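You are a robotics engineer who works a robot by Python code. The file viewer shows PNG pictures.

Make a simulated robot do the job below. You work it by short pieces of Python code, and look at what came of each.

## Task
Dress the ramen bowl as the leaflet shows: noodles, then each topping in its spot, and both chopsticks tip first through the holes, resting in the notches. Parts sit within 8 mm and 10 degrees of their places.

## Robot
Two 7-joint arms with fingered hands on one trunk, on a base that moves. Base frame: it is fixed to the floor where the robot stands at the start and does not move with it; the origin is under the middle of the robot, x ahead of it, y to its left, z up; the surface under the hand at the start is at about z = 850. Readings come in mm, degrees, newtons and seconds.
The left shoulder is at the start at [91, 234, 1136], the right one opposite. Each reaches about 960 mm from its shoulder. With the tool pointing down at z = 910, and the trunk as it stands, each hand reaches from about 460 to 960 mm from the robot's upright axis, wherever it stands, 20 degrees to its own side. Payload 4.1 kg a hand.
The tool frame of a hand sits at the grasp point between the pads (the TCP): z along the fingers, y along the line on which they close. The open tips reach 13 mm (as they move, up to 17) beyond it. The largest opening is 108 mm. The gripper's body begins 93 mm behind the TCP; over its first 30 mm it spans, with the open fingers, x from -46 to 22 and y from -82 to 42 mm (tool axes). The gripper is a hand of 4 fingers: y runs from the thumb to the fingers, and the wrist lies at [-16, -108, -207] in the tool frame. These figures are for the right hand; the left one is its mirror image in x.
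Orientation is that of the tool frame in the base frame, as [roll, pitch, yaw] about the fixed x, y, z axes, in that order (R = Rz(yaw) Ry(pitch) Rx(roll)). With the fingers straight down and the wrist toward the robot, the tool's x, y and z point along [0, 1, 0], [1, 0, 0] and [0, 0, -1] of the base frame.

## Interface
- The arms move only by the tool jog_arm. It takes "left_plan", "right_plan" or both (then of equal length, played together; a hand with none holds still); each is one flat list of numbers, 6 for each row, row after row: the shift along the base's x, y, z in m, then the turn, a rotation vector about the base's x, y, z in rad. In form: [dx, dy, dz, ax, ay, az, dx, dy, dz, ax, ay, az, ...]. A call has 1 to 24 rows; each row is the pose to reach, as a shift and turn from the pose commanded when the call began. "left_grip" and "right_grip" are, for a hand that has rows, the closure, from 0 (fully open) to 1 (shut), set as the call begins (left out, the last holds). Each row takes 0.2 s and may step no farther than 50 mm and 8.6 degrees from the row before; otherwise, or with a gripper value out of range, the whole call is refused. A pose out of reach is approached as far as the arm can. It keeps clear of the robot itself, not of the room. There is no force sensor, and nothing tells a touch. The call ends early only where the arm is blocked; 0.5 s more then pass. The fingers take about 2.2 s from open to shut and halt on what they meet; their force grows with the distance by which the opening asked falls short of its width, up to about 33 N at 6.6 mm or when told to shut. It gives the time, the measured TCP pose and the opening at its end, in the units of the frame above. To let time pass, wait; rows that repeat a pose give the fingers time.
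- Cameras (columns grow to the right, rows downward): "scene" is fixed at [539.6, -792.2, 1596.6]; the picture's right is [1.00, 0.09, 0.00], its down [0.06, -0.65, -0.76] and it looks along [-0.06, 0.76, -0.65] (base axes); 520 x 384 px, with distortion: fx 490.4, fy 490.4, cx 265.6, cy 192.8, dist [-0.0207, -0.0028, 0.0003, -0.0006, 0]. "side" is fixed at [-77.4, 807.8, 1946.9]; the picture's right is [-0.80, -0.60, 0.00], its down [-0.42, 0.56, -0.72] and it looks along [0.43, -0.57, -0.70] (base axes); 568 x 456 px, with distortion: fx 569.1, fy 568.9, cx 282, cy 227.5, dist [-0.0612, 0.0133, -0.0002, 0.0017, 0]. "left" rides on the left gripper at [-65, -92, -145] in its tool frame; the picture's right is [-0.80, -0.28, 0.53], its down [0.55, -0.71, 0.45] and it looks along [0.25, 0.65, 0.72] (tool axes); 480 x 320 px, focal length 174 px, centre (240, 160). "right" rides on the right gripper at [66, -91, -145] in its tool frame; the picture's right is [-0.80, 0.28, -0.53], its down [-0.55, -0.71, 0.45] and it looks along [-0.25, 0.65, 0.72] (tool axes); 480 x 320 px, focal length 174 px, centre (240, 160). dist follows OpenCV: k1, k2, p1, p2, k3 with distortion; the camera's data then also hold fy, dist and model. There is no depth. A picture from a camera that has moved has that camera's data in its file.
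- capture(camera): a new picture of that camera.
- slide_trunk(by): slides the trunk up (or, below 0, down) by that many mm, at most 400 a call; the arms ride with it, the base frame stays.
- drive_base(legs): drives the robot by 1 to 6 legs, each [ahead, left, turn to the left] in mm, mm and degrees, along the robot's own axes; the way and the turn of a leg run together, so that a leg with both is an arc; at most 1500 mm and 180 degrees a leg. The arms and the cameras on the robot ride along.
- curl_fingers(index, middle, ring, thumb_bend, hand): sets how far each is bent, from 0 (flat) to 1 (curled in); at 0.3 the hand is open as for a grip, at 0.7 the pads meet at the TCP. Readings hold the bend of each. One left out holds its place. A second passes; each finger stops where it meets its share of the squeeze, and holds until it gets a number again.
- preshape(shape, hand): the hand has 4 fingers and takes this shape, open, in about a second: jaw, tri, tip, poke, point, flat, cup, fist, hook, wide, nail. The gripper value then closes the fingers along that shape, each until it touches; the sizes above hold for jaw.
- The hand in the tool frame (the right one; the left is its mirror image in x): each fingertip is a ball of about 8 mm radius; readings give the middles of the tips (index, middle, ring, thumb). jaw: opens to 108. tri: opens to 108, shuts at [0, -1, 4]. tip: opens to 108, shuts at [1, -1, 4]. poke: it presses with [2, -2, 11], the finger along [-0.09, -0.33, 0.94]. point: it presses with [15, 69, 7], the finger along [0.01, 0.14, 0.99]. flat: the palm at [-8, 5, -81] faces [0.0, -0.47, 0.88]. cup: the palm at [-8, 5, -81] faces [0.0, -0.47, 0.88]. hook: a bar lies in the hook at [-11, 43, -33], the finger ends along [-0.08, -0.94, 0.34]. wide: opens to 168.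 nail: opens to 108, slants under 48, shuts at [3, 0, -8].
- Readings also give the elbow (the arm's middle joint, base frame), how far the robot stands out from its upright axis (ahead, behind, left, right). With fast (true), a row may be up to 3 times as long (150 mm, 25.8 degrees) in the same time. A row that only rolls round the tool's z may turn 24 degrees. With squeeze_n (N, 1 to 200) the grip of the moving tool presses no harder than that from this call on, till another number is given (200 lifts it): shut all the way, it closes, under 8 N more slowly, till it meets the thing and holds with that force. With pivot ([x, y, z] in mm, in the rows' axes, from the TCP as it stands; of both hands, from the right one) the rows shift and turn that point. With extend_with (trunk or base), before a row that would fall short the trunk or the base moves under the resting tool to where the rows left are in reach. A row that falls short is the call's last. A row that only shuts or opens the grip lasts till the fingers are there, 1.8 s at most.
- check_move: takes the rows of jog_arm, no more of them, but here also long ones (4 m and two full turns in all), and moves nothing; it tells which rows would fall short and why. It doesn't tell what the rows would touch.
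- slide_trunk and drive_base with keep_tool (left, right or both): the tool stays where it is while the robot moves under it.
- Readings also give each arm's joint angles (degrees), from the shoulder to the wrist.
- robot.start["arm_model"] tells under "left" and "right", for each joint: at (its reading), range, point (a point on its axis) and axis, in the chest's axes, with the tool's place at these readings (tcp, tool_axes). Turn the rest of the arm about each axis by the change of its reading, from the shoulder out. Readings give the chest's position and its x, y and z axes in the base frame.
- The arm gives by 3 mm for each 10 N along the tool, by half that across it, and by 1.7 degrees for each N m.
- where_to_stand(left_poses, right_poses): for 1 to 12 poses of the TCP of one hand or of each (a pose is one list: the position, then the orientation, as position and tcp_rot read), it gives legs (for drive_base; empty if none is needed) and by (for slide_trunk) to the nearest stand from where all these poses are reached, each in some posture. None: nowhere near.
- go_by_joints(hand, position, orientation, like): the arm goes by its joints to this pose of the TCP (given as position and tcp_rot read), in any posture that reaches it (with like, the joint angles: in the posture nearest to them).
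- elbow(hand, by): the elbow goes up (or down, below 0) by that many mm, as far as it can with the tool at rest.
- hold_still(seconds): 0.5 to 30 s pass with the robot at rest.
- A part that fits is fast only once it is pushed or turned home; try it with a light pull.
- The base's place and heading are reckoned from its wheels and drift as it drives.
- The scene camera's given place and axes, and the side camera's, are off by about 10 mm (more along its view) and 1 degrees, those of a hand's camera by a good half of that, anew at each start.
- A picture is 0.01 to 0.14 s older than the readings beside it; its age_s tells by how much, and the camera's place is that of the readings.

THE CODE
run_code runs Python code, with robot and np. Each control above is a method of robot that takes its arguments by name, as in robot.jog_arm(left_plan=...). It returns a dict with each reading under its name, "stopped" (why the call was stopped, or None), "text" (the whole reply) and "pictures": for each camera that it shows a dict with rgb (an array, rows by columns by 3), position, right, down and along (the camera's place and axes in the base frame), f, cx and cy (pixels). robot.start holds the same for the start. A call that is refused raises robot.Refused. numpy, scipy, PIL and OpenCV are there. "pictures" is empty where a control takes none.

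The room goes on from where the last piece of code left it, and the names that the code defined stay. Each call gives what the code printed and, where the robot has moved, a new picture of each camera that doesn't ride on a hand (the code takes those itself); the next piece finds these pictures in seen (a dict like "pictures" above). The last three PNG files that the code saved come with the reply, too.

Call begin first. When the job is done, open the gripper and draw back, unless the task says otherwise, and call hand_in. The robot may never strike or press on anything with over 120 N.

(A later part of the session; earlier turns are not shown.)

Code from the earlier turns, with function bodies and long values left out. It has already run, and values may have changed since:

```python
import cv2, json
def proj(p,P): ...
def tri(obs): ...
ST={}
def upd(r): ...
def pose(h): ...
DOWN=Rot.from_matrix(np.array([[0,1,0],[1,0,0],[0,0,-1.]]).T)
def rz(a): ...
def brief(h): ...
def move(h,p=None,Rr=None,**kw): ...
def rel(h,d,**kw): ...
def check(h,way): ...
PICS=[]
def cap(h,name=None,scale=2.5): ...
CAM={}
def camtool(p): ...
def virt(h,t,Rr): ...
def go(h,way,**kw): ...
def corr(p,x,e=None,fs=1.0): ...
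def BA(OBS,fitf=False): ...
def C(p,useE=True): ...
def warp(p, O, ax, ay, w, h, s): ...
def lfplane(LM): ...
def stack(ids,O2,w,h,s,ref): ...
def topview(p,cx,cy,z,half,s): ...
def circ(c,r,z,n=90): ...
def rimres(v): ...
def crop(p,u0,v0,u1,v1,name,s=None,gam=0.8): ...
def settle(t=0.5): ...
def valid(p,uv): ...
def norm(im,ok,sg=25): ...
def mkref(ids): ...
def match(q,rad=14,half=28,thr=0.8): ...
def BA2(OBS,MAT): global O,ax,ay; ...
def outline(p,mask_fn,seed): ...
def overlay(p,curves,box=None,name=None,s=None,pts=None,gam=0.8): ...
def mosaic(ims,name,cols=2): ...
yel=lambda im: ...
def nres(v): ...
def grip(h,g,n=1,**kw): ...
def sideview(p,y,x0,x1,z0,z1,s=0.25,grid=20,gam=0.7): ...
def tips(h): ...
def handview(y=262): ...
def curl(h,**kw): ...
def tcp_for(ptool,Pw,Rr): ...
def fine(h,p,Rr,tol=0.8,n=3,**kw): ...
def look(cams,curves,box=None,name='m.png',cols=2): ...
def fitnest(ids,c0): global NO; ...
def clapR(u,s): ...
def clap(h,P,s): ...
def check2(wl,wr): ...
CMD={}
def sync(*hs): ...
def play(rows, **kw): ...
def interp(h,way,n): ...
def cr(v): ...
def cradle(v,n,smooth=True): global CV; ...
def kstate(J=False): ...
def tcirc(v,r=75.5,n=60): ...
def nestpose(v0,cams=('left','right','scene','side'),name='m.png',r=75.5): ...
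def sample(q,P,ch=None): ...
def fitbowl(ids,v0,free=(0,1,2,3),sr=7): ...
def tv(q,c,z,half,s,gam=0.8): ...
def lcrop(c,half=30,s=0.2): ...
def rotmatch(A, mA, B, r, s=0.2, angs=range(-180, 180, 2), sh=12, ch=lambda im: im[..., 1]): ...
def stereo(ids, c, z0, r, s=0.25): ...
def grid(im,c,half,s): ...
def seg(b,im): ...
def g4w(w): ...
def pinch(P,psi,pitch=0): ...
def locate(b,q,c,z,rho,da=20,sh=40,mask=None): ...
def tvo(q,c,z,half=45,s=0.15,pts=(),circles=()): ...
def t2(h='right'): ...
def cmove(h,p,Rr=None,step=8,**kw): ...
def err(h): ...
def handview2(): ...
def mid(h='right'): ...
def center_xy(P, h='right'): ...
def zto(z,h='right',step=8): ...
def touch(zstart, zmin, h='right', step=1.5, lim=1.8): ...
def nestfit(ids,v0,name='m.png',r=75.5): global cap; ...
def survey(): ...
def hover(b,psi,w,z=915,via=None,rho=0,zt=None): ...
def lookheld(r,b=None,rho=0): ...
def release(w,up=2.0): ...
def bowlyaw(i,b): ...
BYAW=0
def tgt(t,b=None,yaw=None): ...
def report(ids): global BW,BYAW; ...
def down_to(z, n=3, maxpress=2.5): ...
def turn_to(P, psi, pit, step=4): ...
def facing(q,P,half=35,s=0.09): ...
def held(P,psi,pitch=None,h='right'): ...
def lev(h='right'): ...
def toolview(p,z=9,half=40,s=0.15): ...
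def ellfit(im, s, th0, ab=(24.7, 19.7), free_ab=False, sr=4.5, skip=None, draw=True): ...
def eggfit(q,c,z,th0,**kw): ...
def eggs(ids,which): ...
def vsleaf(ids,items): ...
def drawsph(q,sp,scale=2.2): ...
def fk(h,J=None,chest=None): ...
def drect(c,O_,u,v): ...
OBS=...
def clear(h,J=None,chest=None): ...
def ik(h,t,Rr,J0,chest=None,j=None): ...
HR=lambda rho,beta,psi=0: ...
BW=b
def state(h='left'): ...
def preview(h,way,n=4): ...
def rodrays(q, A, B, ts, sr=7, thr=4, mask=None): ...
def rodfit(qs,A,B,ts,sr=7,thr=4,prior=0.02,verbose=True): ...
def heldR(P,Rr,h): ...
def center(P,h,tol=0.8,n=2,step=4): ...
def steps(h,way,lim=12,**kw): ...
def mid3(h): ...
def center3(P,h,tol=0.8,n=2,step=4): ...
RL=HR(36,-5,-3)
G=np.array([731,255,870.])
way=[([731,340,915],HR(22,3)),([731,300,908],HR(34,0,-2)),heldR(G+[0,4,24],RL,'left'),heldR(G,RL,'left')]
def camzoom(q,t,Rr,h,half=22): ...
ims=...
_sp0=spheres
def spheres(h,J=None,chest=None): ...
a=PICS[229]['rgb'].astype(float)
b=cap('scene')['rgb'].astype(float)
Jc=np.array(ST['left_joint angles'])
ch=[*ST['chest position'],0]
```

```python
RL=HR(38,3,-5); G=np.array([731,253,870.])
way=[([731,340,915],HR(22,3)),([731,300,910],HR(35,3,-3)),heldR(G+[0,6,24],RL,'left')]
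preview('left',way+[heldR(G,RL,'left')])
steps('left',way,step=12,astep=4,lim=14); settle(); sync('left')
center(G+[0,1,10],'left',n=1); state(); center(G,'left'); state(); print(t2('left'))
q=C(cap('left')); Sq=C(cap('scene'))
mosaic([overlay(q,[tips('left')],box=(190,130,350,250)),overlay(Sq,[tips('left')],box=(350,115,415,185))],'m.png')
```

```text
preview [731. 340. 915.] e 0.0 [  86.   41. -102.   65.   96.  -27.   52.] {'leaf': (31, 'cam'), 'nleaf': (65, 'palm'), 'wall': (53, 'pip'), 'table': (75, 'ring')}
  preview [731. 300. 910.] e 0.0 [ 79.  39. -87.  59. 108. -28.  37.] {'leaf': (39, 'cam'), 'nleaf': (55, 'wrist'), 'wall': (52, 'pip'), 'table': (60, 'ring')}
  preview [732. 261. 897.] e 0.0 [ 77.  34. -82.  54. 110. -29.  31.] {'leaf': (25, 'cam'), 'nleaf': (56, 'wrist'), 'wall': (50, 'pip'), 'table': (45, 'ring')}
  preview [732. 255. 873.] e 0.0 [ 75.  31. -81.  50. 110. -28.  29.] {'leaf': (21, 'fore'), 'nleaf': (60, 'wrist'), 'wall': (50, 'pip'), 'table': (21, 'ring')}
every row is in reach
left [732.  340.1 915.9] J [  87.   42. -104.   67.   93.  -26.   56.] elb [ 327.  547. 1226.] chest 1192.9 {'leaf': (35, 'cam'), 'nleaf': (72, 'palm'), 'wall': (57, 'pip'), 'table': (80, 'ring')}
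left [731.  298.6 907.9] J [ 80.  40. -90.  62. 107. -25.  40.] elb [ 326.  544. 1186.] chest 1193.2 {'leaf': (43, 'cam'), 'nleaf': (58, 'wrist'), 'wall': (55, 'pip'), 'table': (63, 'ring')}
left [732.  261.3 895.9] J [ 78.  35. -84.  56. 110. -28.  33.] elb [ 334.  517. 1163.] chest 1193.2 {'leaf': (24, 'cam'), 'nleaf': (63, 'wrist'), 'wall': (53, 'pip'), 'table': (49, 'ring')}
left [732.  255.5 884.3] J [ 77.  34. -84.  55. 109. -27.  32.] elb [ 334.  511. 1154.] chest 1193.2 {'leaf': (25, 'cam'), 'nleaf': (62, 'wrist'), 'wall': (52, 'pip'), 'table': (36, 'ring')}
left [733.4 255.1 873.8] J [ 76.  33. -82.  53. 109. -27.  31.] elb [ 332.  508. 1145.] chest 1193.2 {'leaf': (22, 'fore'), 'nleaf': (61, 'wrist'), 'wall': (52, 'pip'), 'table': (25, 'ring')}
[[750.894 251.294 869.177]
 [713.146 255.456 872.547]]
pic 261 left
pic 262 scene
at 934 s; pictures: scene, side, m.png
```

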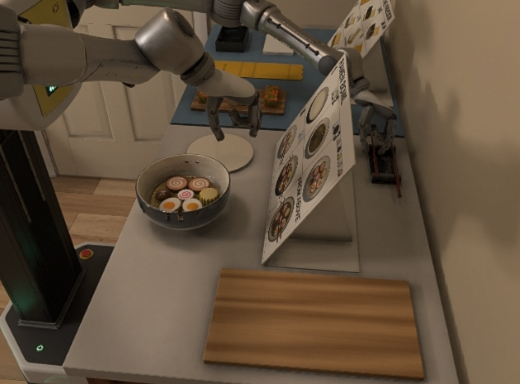

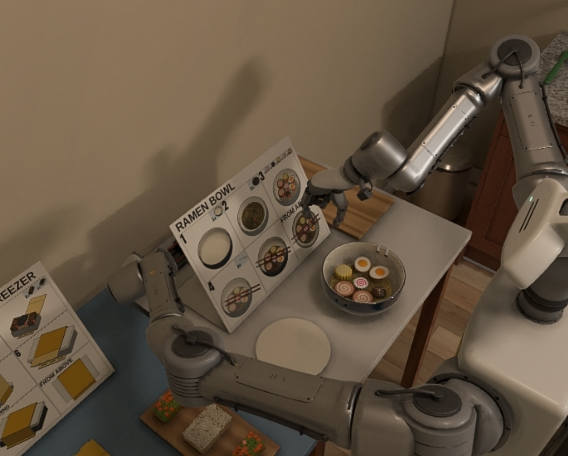

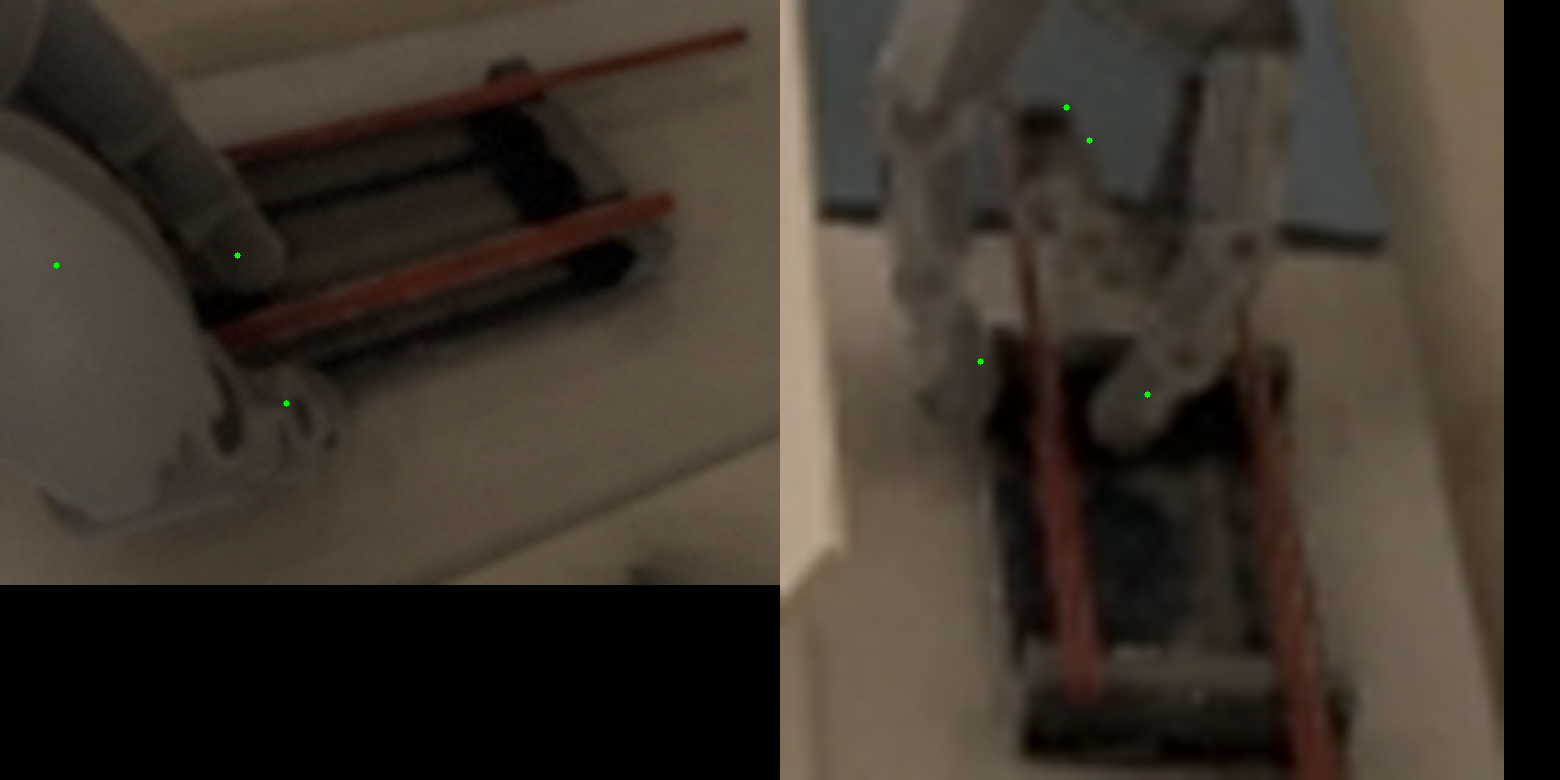

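```python
grip('left',g4w(15),2); settle(); center([732.3,253,870.2],'left',n=1); print(t2('left'))
grip('left',1.0,1,squeeze_n=8); settle(0.7); print(ST['left_width'],t2('left'))
ps=[cap('left')]
cmove('left',CMD['left'][0]+[0,3,16],step=4); ps.append(cap('left')); settle(2); ps.append(cap('left')); print(ST['left_width'],t2('left')); state()
Sq=C(cap('scene'))
mosaic([overlay(C(x),[np.array([[0,0,0.]])],box=(210,130,370,250),s=4) for x in ps]+[overlay(Sq,[tips('left')],box=(350,115,415,195),s=8)],'m.png')
```

```text
left grip 0.8378378378378378 w 15.1 [0.63, 0.93, 0.95, 0.65] [[-0.6, 16.3, 3.8], [10.0, -3.6, -50.3], [27.1, -7.5, -58.9], [-0.6, -17.3, 4.0]] 
[[747.303 250.627 869.964]
 [713.876 253.561 871.7  ]]
left grip 1.0 w 0.9 [0.68, 0.94, 0.96, 0.7] [[-0.8, 8.7, 4.2], [10.3, -4.5, -53.8], [27.4, -7.5, -62.0], [-1.1, -6.9, 3.3]] 
0.9 [[739.706 250.937 870.295]
 [723.437 251.843 872.789]]
pic 263 left
pic 264 left
pic 265 left
1.8 [[736.628 253.756 886.348]
 [725.346 255.625 888.363]]
left [730.8 258.1 888.3] J [ 77.  34. -84.  55. 110. -27.  32.] elb [ 334.  512. 1158.] chest 1195.4 {'leaf': (24, 'cam'), 'nleaf': (63, 'wrist'), 'wall': (53, 'pip'), 'table': (40, 'ring')}
pic 266 scene
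at 941 s; pictures: scene, side, m.png
```

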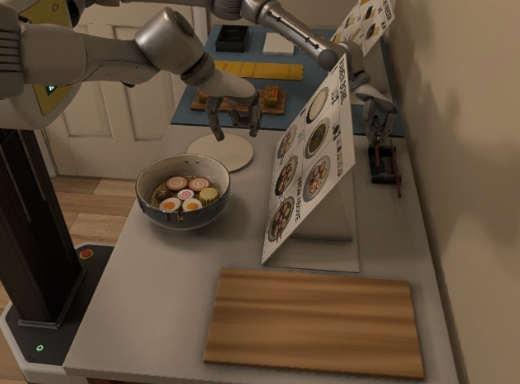

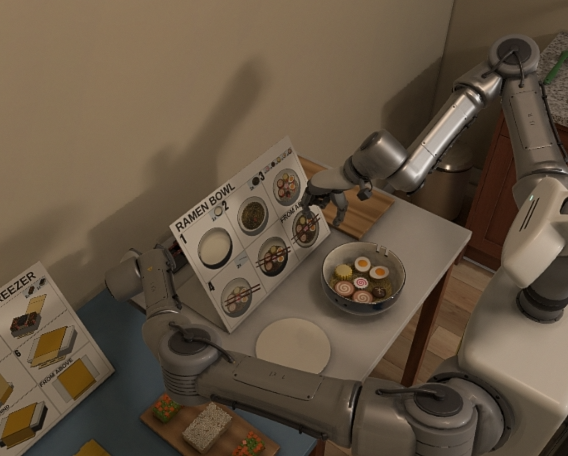

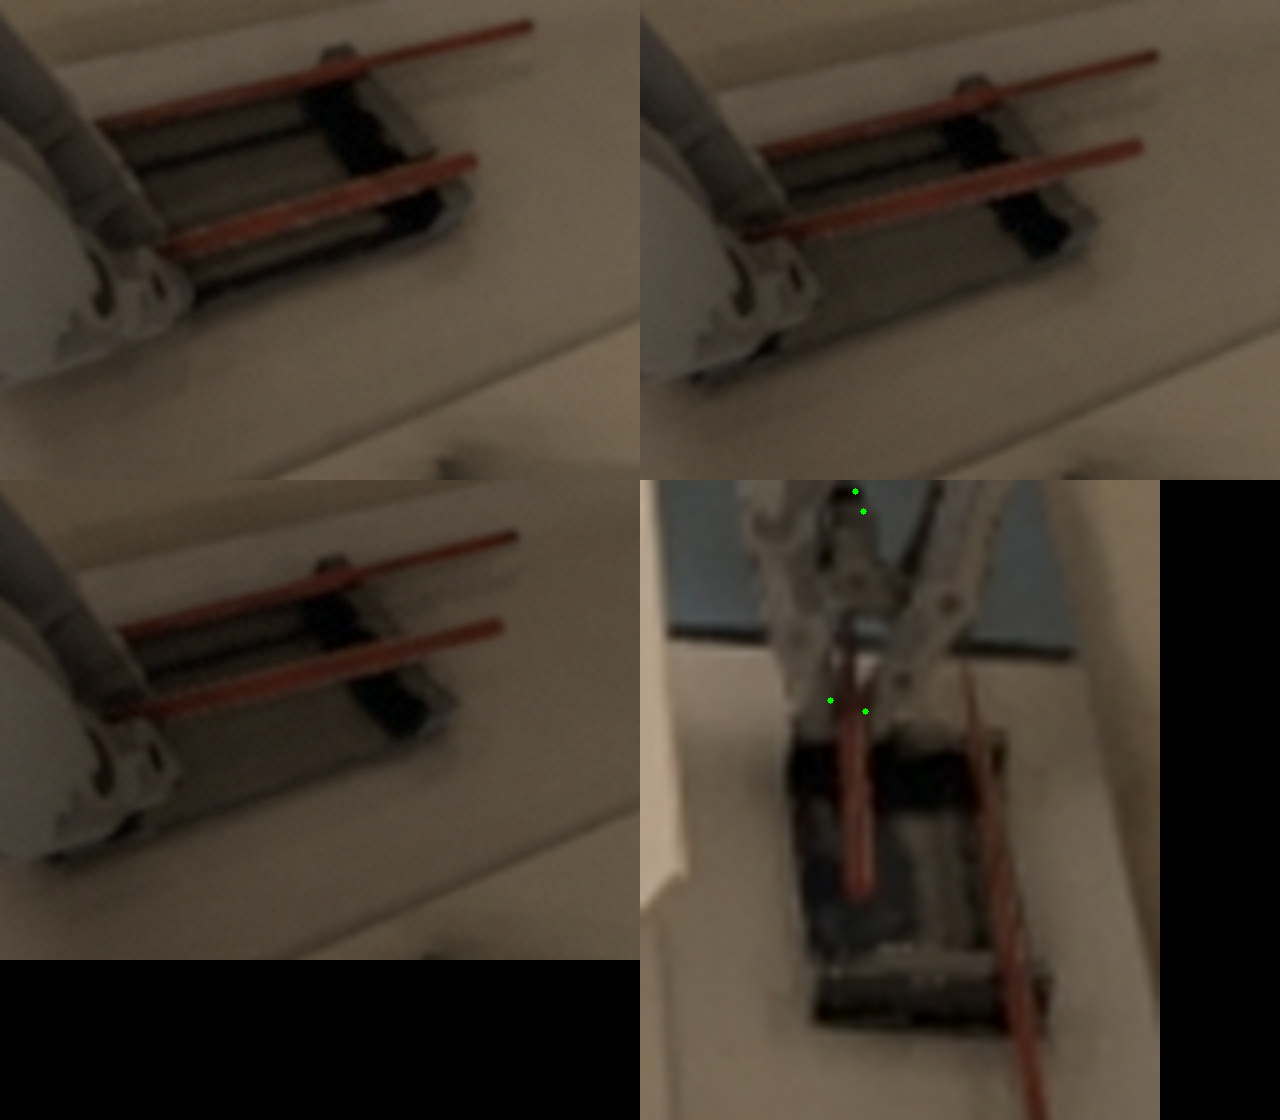

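```python
print(ST['left_fingertips'],ST['left_bend'])
acc=np.mean([cap('scene')['rgb'].astype(float) for k in range(3)],0); pp=dict(PICS[-1]); pp['rgb']=acc
mosaic([crop(pp,355,120,400,175,None,14,gam=0.6),crop(PICS[265],215,160,285,230,None,11,gam=0.55)],'m.png')
RODT={}
def holdrod(h,A,B):
    t,Rr=pose(h); RODT[h]=Rr.inv().apply(np.array([A,B])-t)
M=mid('left'); holdrod('left',M+[0,-113,5],M+[0,127,5])
_sp1=spheres
def spheres(h,J=None,chest=None):
    out=_sp1(h,J,chest)
    if h in RODT:
        P,A,t,Rm=fk(h,J,chest); out+=[(t+[4,0,-2]+Rm@p,4,'rod') for p in np.linspace(*RODT[h],9)]
    return out
OBS['gusset']=(np.array([540,198,852.]),np.array([125,0,0.]),np.array([0,0,180.]))
RL2=HR(38,3,0)
way=[heldR([725,300,905],RL,'left'),heldR([670,335,915],RL,'left'),heldR([600,365,920],RL2,'left'),heldR([580,425,930],RL2,'left'),heldR([440,420,975],RL2,'left'),heldR([380,260,975],RL2,'left')]
preview('left',way)
```

```text
[[-2.0, 6.3, 3.6], [8.9, -3.9, -59.0], [26.4, -5.6, -66.9], [-2.2, -5.2, 2.0]] [0.7, 0.98, 1.0, 0.71]
pic 267 scene
pic 268 scene
pic 269 scene
  preview [725. 303. 906.] e 0.0 [ 76.  40. -82.  58. 112. -29.  29.] {'leaf': (32, 'cam'), 'nleaf': (43, 'wrist'), 'wall': (53, 'pip'), 'table': (41, 'ring'), 'gusset': (61, 'rod')}
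  preview [670. 338. 916.] e 0.0 [ 79.  52. -93.  79. 106. -19.  42.] {'leaf': (64, 'cam'), 'nleaf': (46, 'rod'), 'wall': (71, 'pip'), 'table': (56, 'rod'), 'gusset': (22, 'rod')}
  preview [599. 368. 921.] e 0.0 [ 71.  65. -90. 100.  62. -18.  84.] {'leaf': (70, 'rod'), 'nleaf': (36, 'rod'), 'table': (65, 'ring'), 'food': (54, 'thumb'), 'gusset': (28, 'rod')}
  preview [579. 428. 931.] e 0.0 [ 75.  72. -96. 103.  75. -13.  72.] {'leaf': (58, 'rod'), 'nleaf': (51, 'ring'), 'table': (71, 'rod'), 'food': (46, 'rod'), 'gusset': (65, 'rod')}
  preview [439. 423. 976.] e 0.0 [ 60.  90. -82. 130.  47. -21.  96.] {'leaf': (30, 'rod'), 'nleaf': (83, 'ring'), 'food': (36, 'rod')}
  preview [379. 263. 976.] e 0.0 [ 65.  72. -88. 142.  19. -46. 128.] {'food': (69, 'ring')}
every row is in reach
at 941 s; pictures: scene, side, m.png
```

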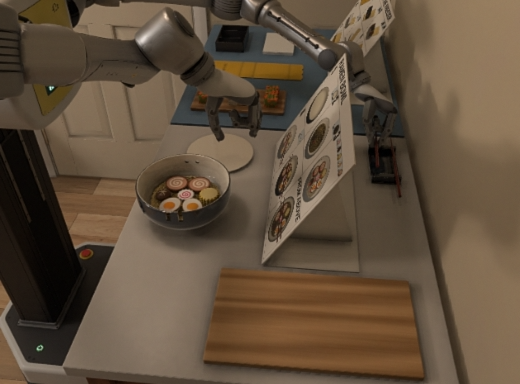

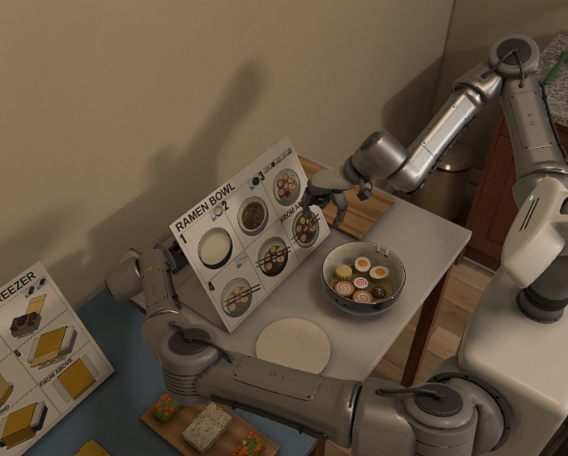

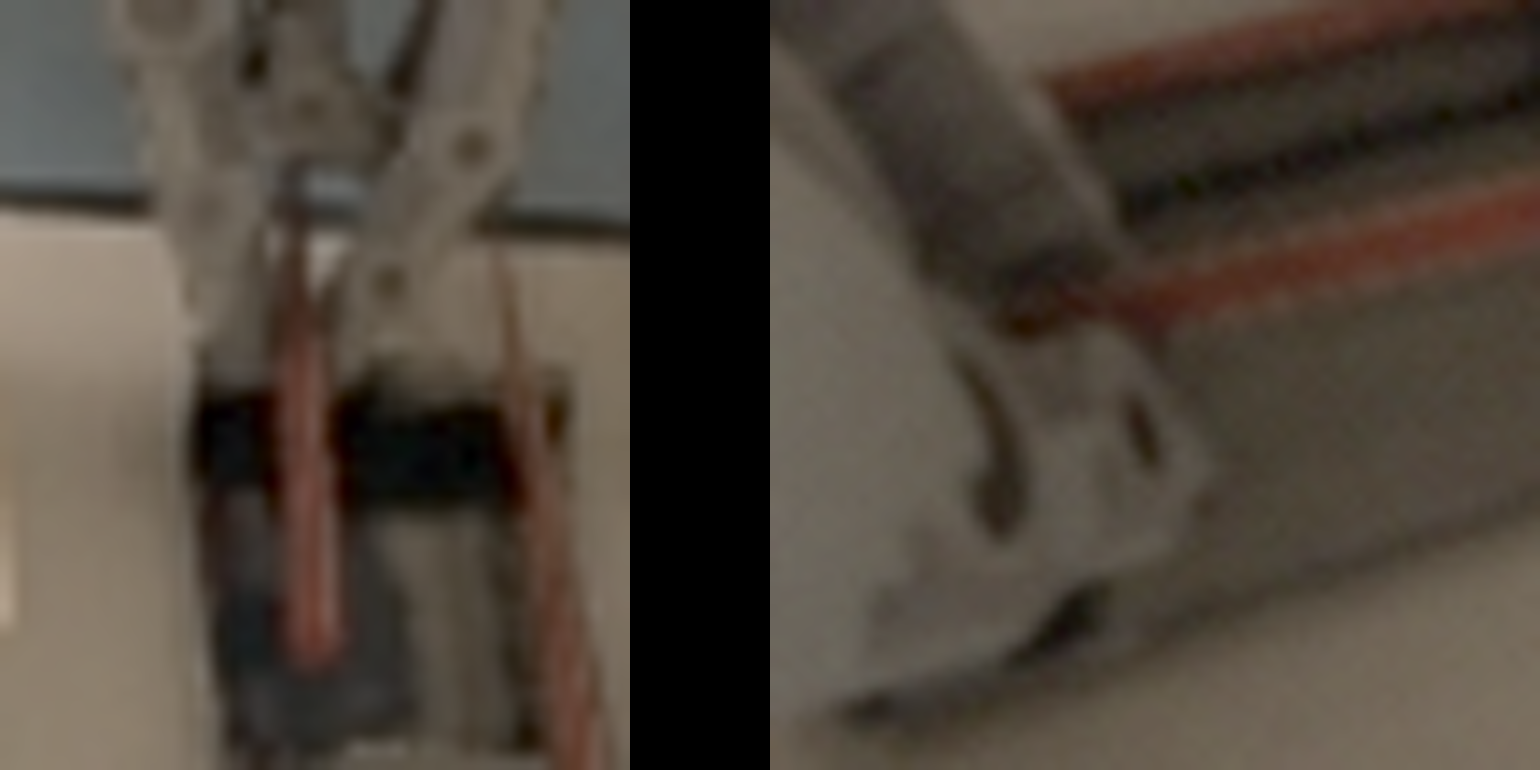

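```python
ims=[]
for w in way[:4]:
    steps('left',[w],step=7,astep=2,lim=12); p=cap('left'); ims.append(crop(p,210,130,370,250,None,4,gam=0.65))
mosaic(ims,'m.png')
```

```text
left [725.1 304.  905.9] J [ 76.  40. -82.  60. 111. -29.  30.] elb [ 320.  552. 1169.] chest 1195.4 {'leaf': (58, 'cam'), 'nleaf': (46, 'wrist'), 'wall': (60, 'pip'), 'table': (58, 'ring'), 'gusset': (58, 'rod')}
pic 270 left
left [669.9 336.9 916.9] J [ 81.  53. -95.  81. 106. -18.  44.] elb [ 291.  616. 1214.] chest 1188.3 {'nleaf': (44, 'rod'), 'table': (67, 'rod'), 'gusset': (21, 'rod')}
pic 271 left
left [600.  369.5 920.9] J [ 76.  66. -96. 101.  60. -15.  89.] elb [ 229.  688. 1214.] chest 1187.4 {'leaf': (65, 'rod'), 'nleaf': (61, 'rod'), 'table': (72, 'ring'), 'food': (54, 'thumb'), 'gusset': (52, 'rod')}
pic 272 left
left [579.6 429.  931.6] J [  82.   73. -106.  103.   73.   -8.   77.] elb [ 206.  706. 1256.] chest 1188.0 {'leaf': (55, 'rod'), 'nleaf': (54, 'ring'), 'table': (81, 'rod'), 'food': (46, 'rod')}
pic 273 left
at 952 s; pictures: scene, side, m.png
```

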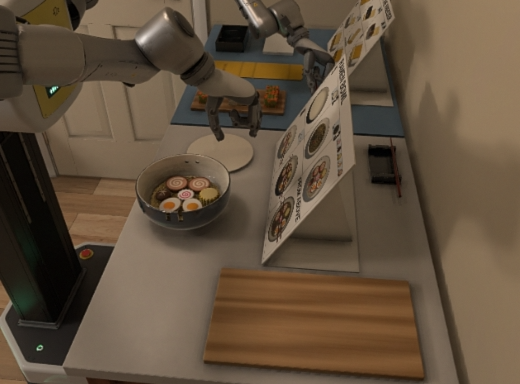

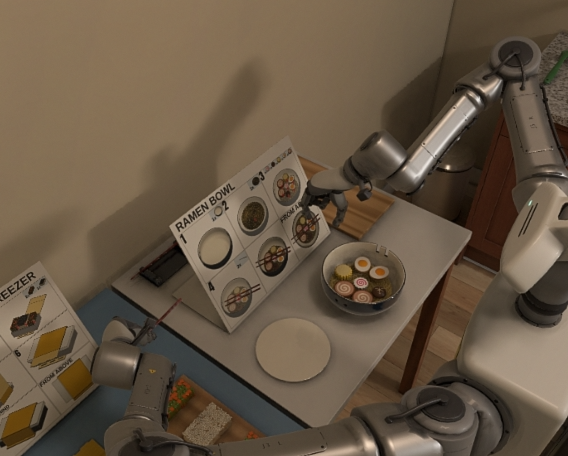

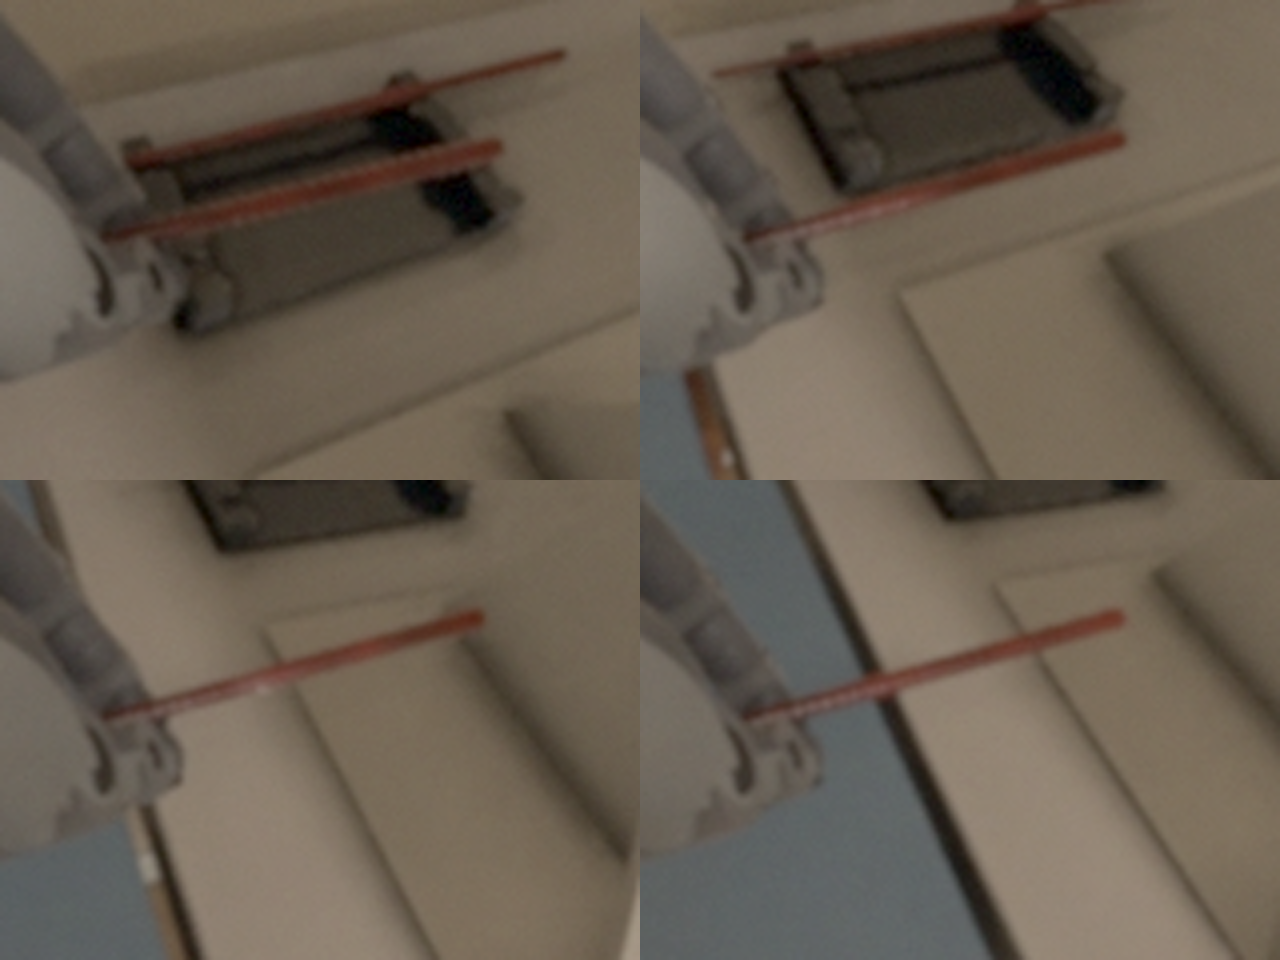

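```python
way=[heldR([560,425,965],RL2,'left'),heldR([440,420,975],RL2,'left'),heldR([410,290,950],RL2,'left')]
preview('left',way)
steps('left',way,step=8,astep=2,lim=12); settle()
p=cap('left'); cap('right','r.png'); Sq=C(cap('scene'))
mosaic([crop(p,210,130,370,250,None,4,gam=0.65),overlay(Sq,[tips('left'),circ(mid('left'),130,950,8)])],'m.png')
```

```text
preview [560. 429. 967.] e 0.0 [  85.   76. -106.  109.   74.  -11.   78.] {'leaf': (33, 'rod'), 'nleaf': (58, 'ring'), 'table': (88, 'rod'), 'food': (49, 'rod')}
  preview [440. 424. 977.] e 0.0 [ 69.  91. -92. 130.  44. -18.  99.] {'leaf': (28, 'rod'), 'food': (63, 'rod')}
  preview [410. 294. 952.] e 0.0 [ 60.  74. -83. 136.  23. -40. 120.] {'leaf': (83, 'pip'), 'food': (48, 'rod')}
every row is in reach
left [560.3 428.  966.8] J [  82.   77. -103.  109.   70.  -12.   80.] elb [ 184.  724. 1272.] chest 1192.5 {'leaf': (31, 'rod'), 'nleaf': (86, 'ring'), 'food': (63, 'rod')}
left [439.7 423.5 975.4] J [ 64.  91. -88. 130.  43. -19. 100.] elb [  90.  773. 1256.] chest 1193.4 {'food': (71, 'rod')}
left [409.7 294.1 952.5] J [ 60.  74. -83. 137.  24. -40. 119.] elb [ 166.  740. 1183.] chest 1190.6 {'leaf': (89, 'pip'), 'food': (52, 'rod')}
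pic 274 left
pic 275 right
pic 276 scene
at 964 s; pictures: scene, side, r.png, m.png
```

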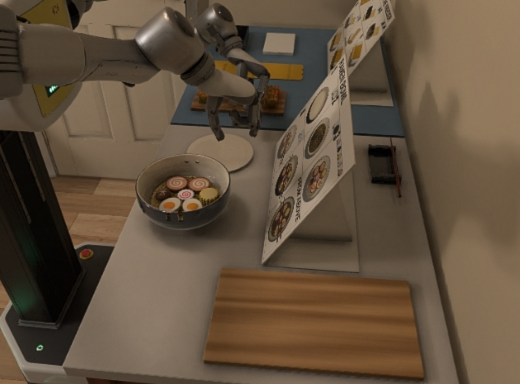

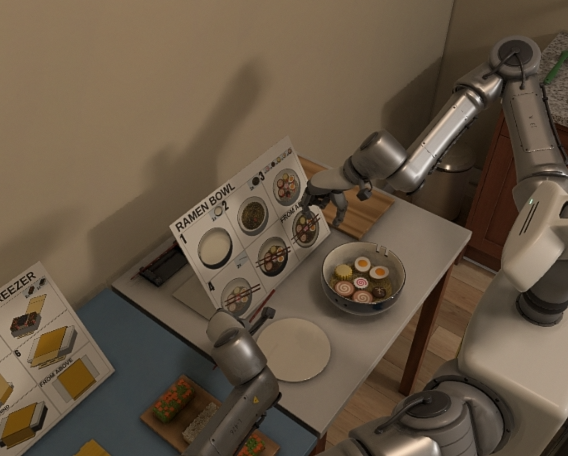

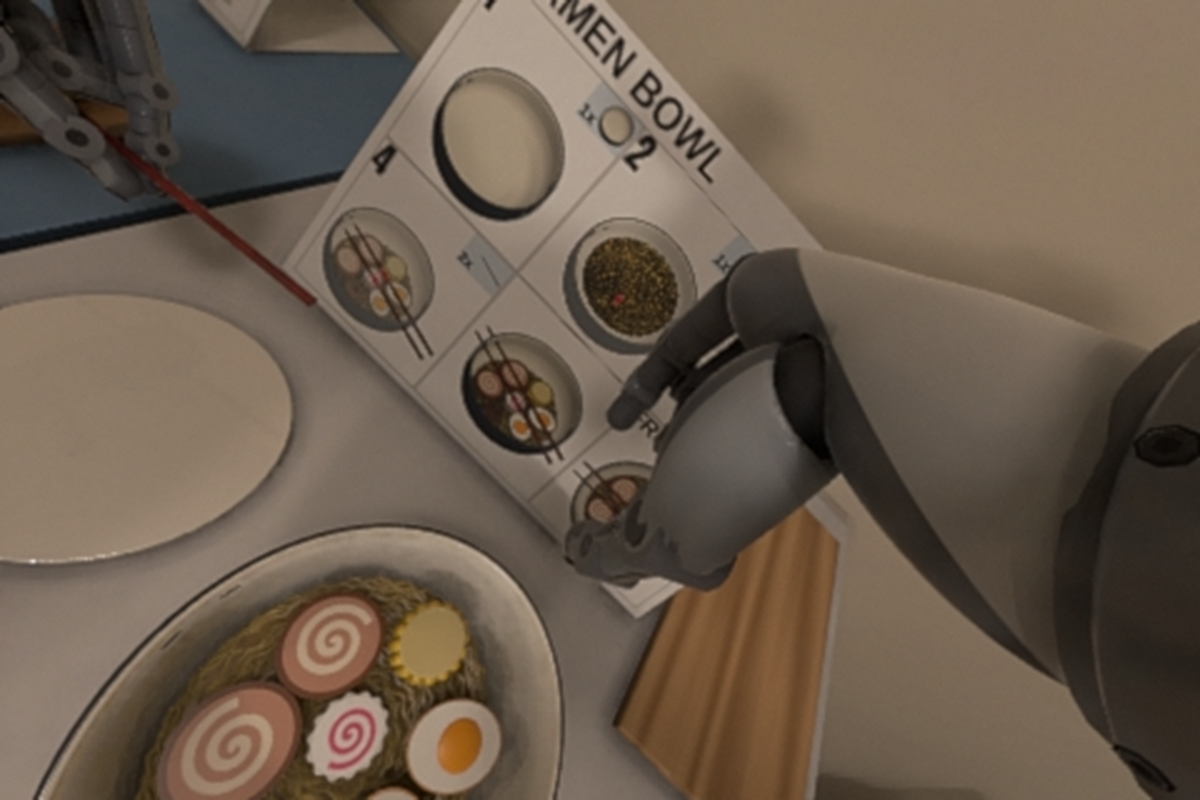

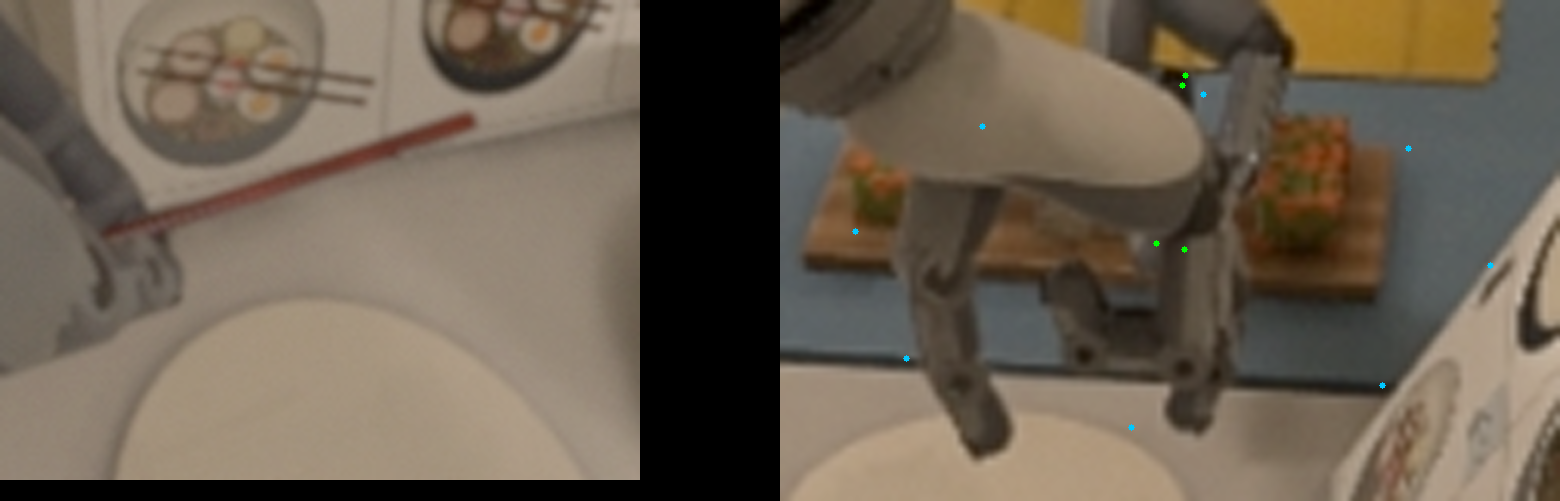

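```python
Dq=C(cap('side'))
Hd,r=tri([(C(274),210+473/4,130+120/4),(C(275),314/2.5,301/2.5)]); print('handle end',Hd,r,'mid',mid('left'))
M=mid('left'); V=M+[0,3,7]; u=(V-Hd)/np.linalg.norm(V-Hd)
A_,B_=rodfit([C(274),C(275)],Hd,Hd+u*240,np.arange(5,135,4.))
u=(B_-A_)/np.linalg.norm(B_-A_); print('dir',u,'yaw',np.degrees(np.arctan2(-u[0],u[1])),'pitch',np.degrees(np.arcsin(u[2])),'grip at',(M-A_)@u,'offset',A_+u*((M-A_)@u)-M)
for P,Rr in [([293,-10,965],RL2),([293,-10,945],HR(30,0,0)),([293,55,925],HR(0,0,0)),([293,55,925],HR(10,-10,0))]:
    print(P,check('left',[heldR([400,150,985],RL2,'left'),heldR(P,Rr,'left')]).split('\n')[0][:200])
mosaic([overlay(C(275),[np.linspace(A_,B_,25)],box=(0,0,160,140)),overlay(Dq,[np.linspace(A_,B_,25)],box=(190,270,300,380))],'m.png')
```

```text
pic 277 side
handle end [425.634 183.225 965.49 ] [np.float64(0.5353764365107246), np.float64(0.5353764365107526)] mid [410.215 291.144 950.563]
rod [427.4 183.2 961.1] [406.2 422.2 948.2] [(29, -0.01), (33, 0.01)]
dir [-0.088  0.995 -0.054] yaw 5.067717588105451 pitch -3.0835810819123073 grip at 109.49028080204933 offset [7.518 0.917 4.628]
[293, -10, 965] every row is in reach
[293, -10, 945] every row is in reach
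[293, 55, 925] every row is in reach
[293, 55, 925] every row is in reach
at 964 s; pictures: scene, side, m.png
```

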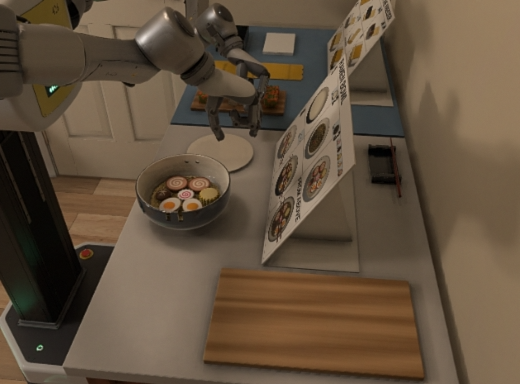

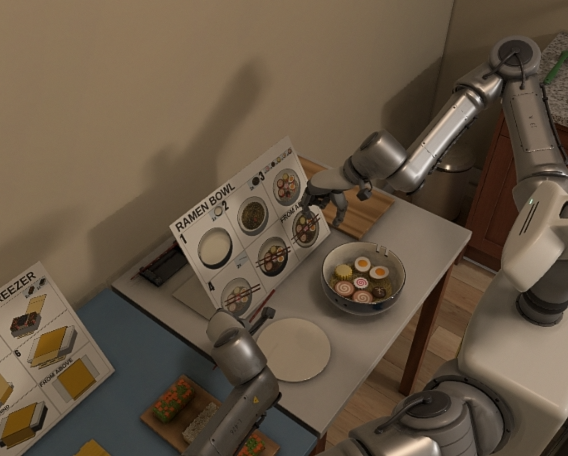

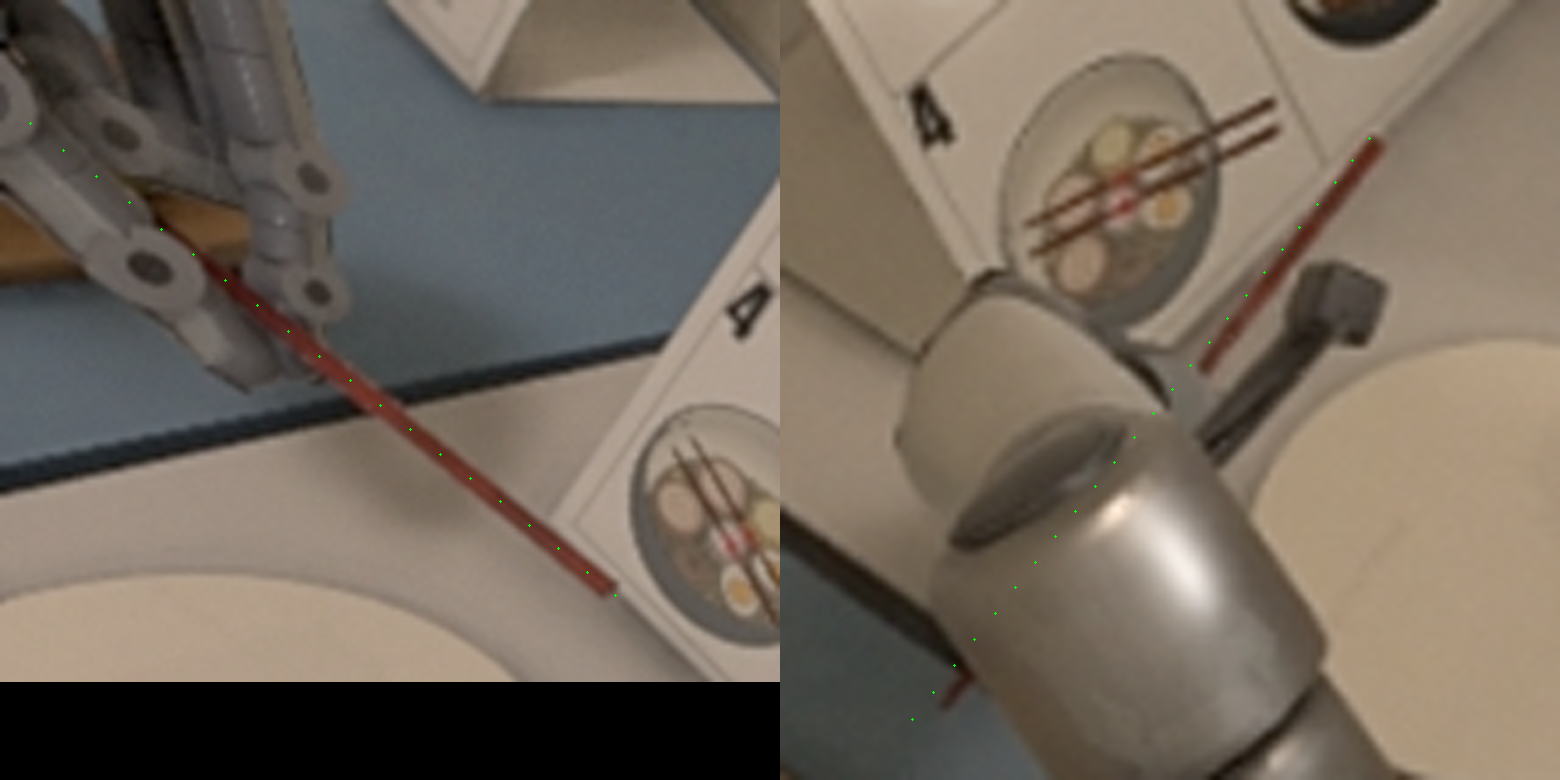

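```python
holdrod('left',A_+[-4,0,4],B_+[-4,0,-2])
go('right',[([410,-130,1040],rz(55)*DOWN),([390,-165,950],rz(75)*DOWN)],quiet=True); settle(1); state('right')
p=cap('right','r.png'); q=C(p); print(q['position']); b=fitbowl([p['id']],BW,(0,1)); print(bowlyaw(p['id'],b))
def wall(q,b,ang,r,z0=905,z1=950,half=25,s=0.08):
    # unrolled view of the bowl's wall about the direction ang (x runs with +x of the base)
    u=np.array([np.cos(np.radians(ang)),np.sin(np.radians(ang)),0]); v=np.cross(u,[0,0,1]); v*=np.sign(v[0])
    w=int(2*half/s); im,_=warp(q,np.array([b[0],b[1],z1])+u*r-v*half,v,[0,0,-1],w,int((z1-z0)/s),s); im=np.ascontiguousarray(np.clip((im/255.)**.7*300,0,255).astype(np.uint8))
    for x in range(-20,21,4):
        cv2.putText(im,str(x),(int((x+half)/s)-6,12),0,.4,(0,255,0))
        for z in range(z0+3,z1,4): cv2.circle(im,(int((x+half)/s),int((z1-z)/s)),1,(0,255,0),-1); cv2.putText(im,str(z),(0,int((z1-z)/s)+4),0,.4,(0,255,0))
    return im
mosaic([wall(q,b,90+BYAW,92.5),wall(q,b,-90+BYAW,97.5)],'m.png')
```

```text
right [ 389.5 -165.3  949.1] J [  95.   91. -108.  119.  131.  -38.  -55.] elb [ 100. -401. 1323.] chest 1192.7 {}
pic 278 right
[ 303.616 -244.    1090.972]
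bowl [306.2  -1.5  97.2 943. ] 21 0.18
1.000000000000199
at 968 s; pictures: scene, side, r.png, m.png
```

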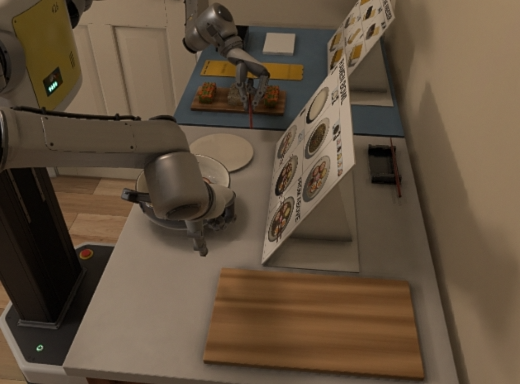

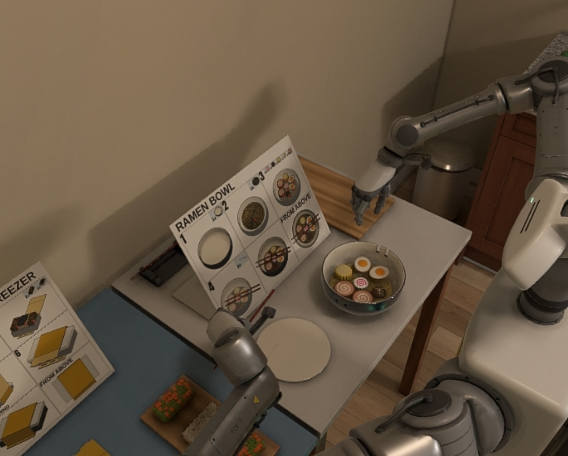

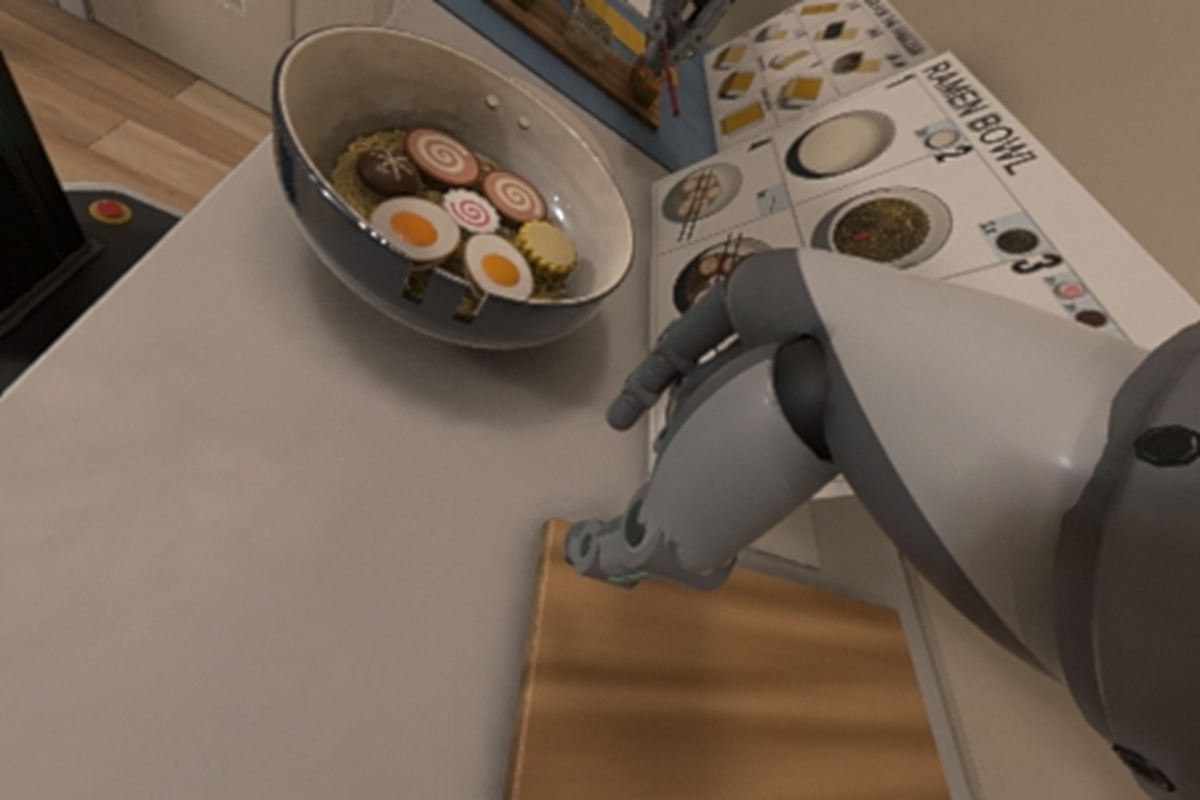

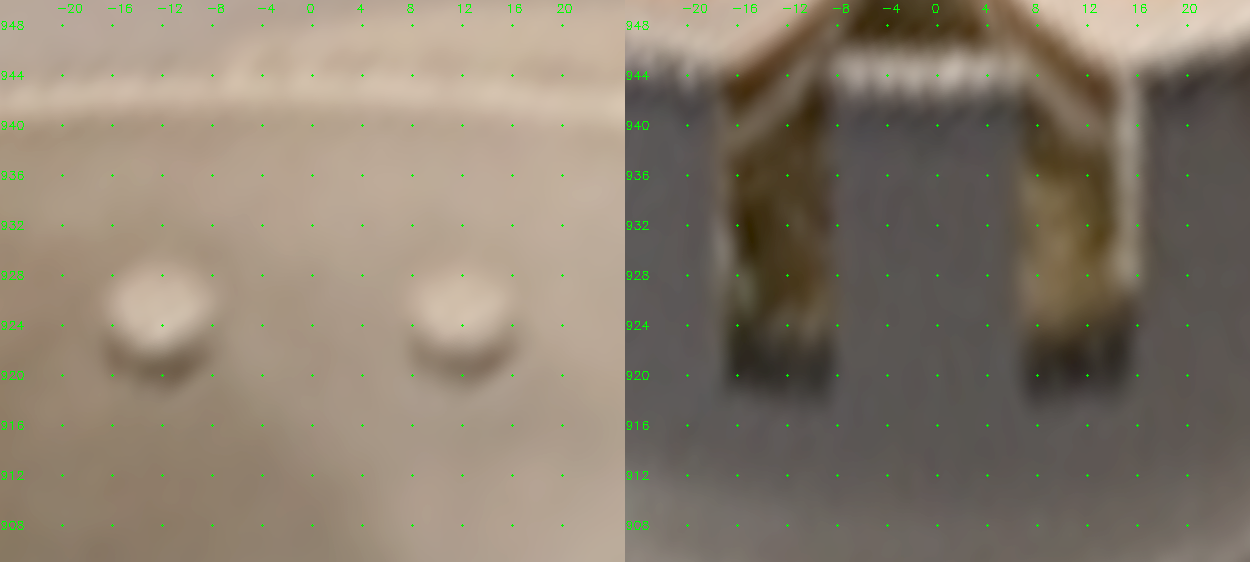

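```python
NOT=np.array([295.7,-97.8,919.]); HOL=np.array([291.7,90.7,924.])
RL3=HR(35,3,-4)
way=[heldR([390,200,972],RL2,'left'),heldR([330,110,975],RL3,'left'),heldR([291,-10,965],RL3,'left')]
preview('left',way)
go('left',way,step=8,astep=2,quiet=True); settle(); state(); sync('left')
pl=cap('left'); pr=cap('right'); M=mid('left')
A_,B_=rodfit([C(pl),C(pr)],M+[4,-110,14],M+[-2,130,4],np.arange(5,100,4.),sr=10); print(M)
mosaic([overlay(C(pl),[np.linspace(A_,B_,25),NOT[None]],box=(180,100,420,300)),overlay(C(pr),[np.linspace(A_,B_,25),NOT[None],HOL[None]],box=(110,0,270,150))],'m.png')
```

```text
preview [389. 204. 974.] e 0.0 [ 65.  61. -83. 139.  23. -55. 127.] {'leaf': (83, 'pip'), 'food': (52, 'rod')}
  preview [330. 114. 977.] e 0.0 [ 77.  46. -93. 142.  21. -67. 138.] {}
  preview [291.  -6. 967.] e 0.0 [ 81.  24. -93. 133.  23. -79. 146.] {}
every row is in reach
left [289.8  -7.1 965.8] J [ 74.  22. -87. 134.  22. -84. 139.] elb [ 334.  445. 1109.] chest 1192.8 {}
pic 279 left
pic 280 right
rod [ 304.4 -120.9  968.3] [281.7 119.7 987.9] [(24, 0.01), (24, -0.02)]
[289.674 -10.81  963.625]
at 978 s; pictures: scene, side, m.png
```

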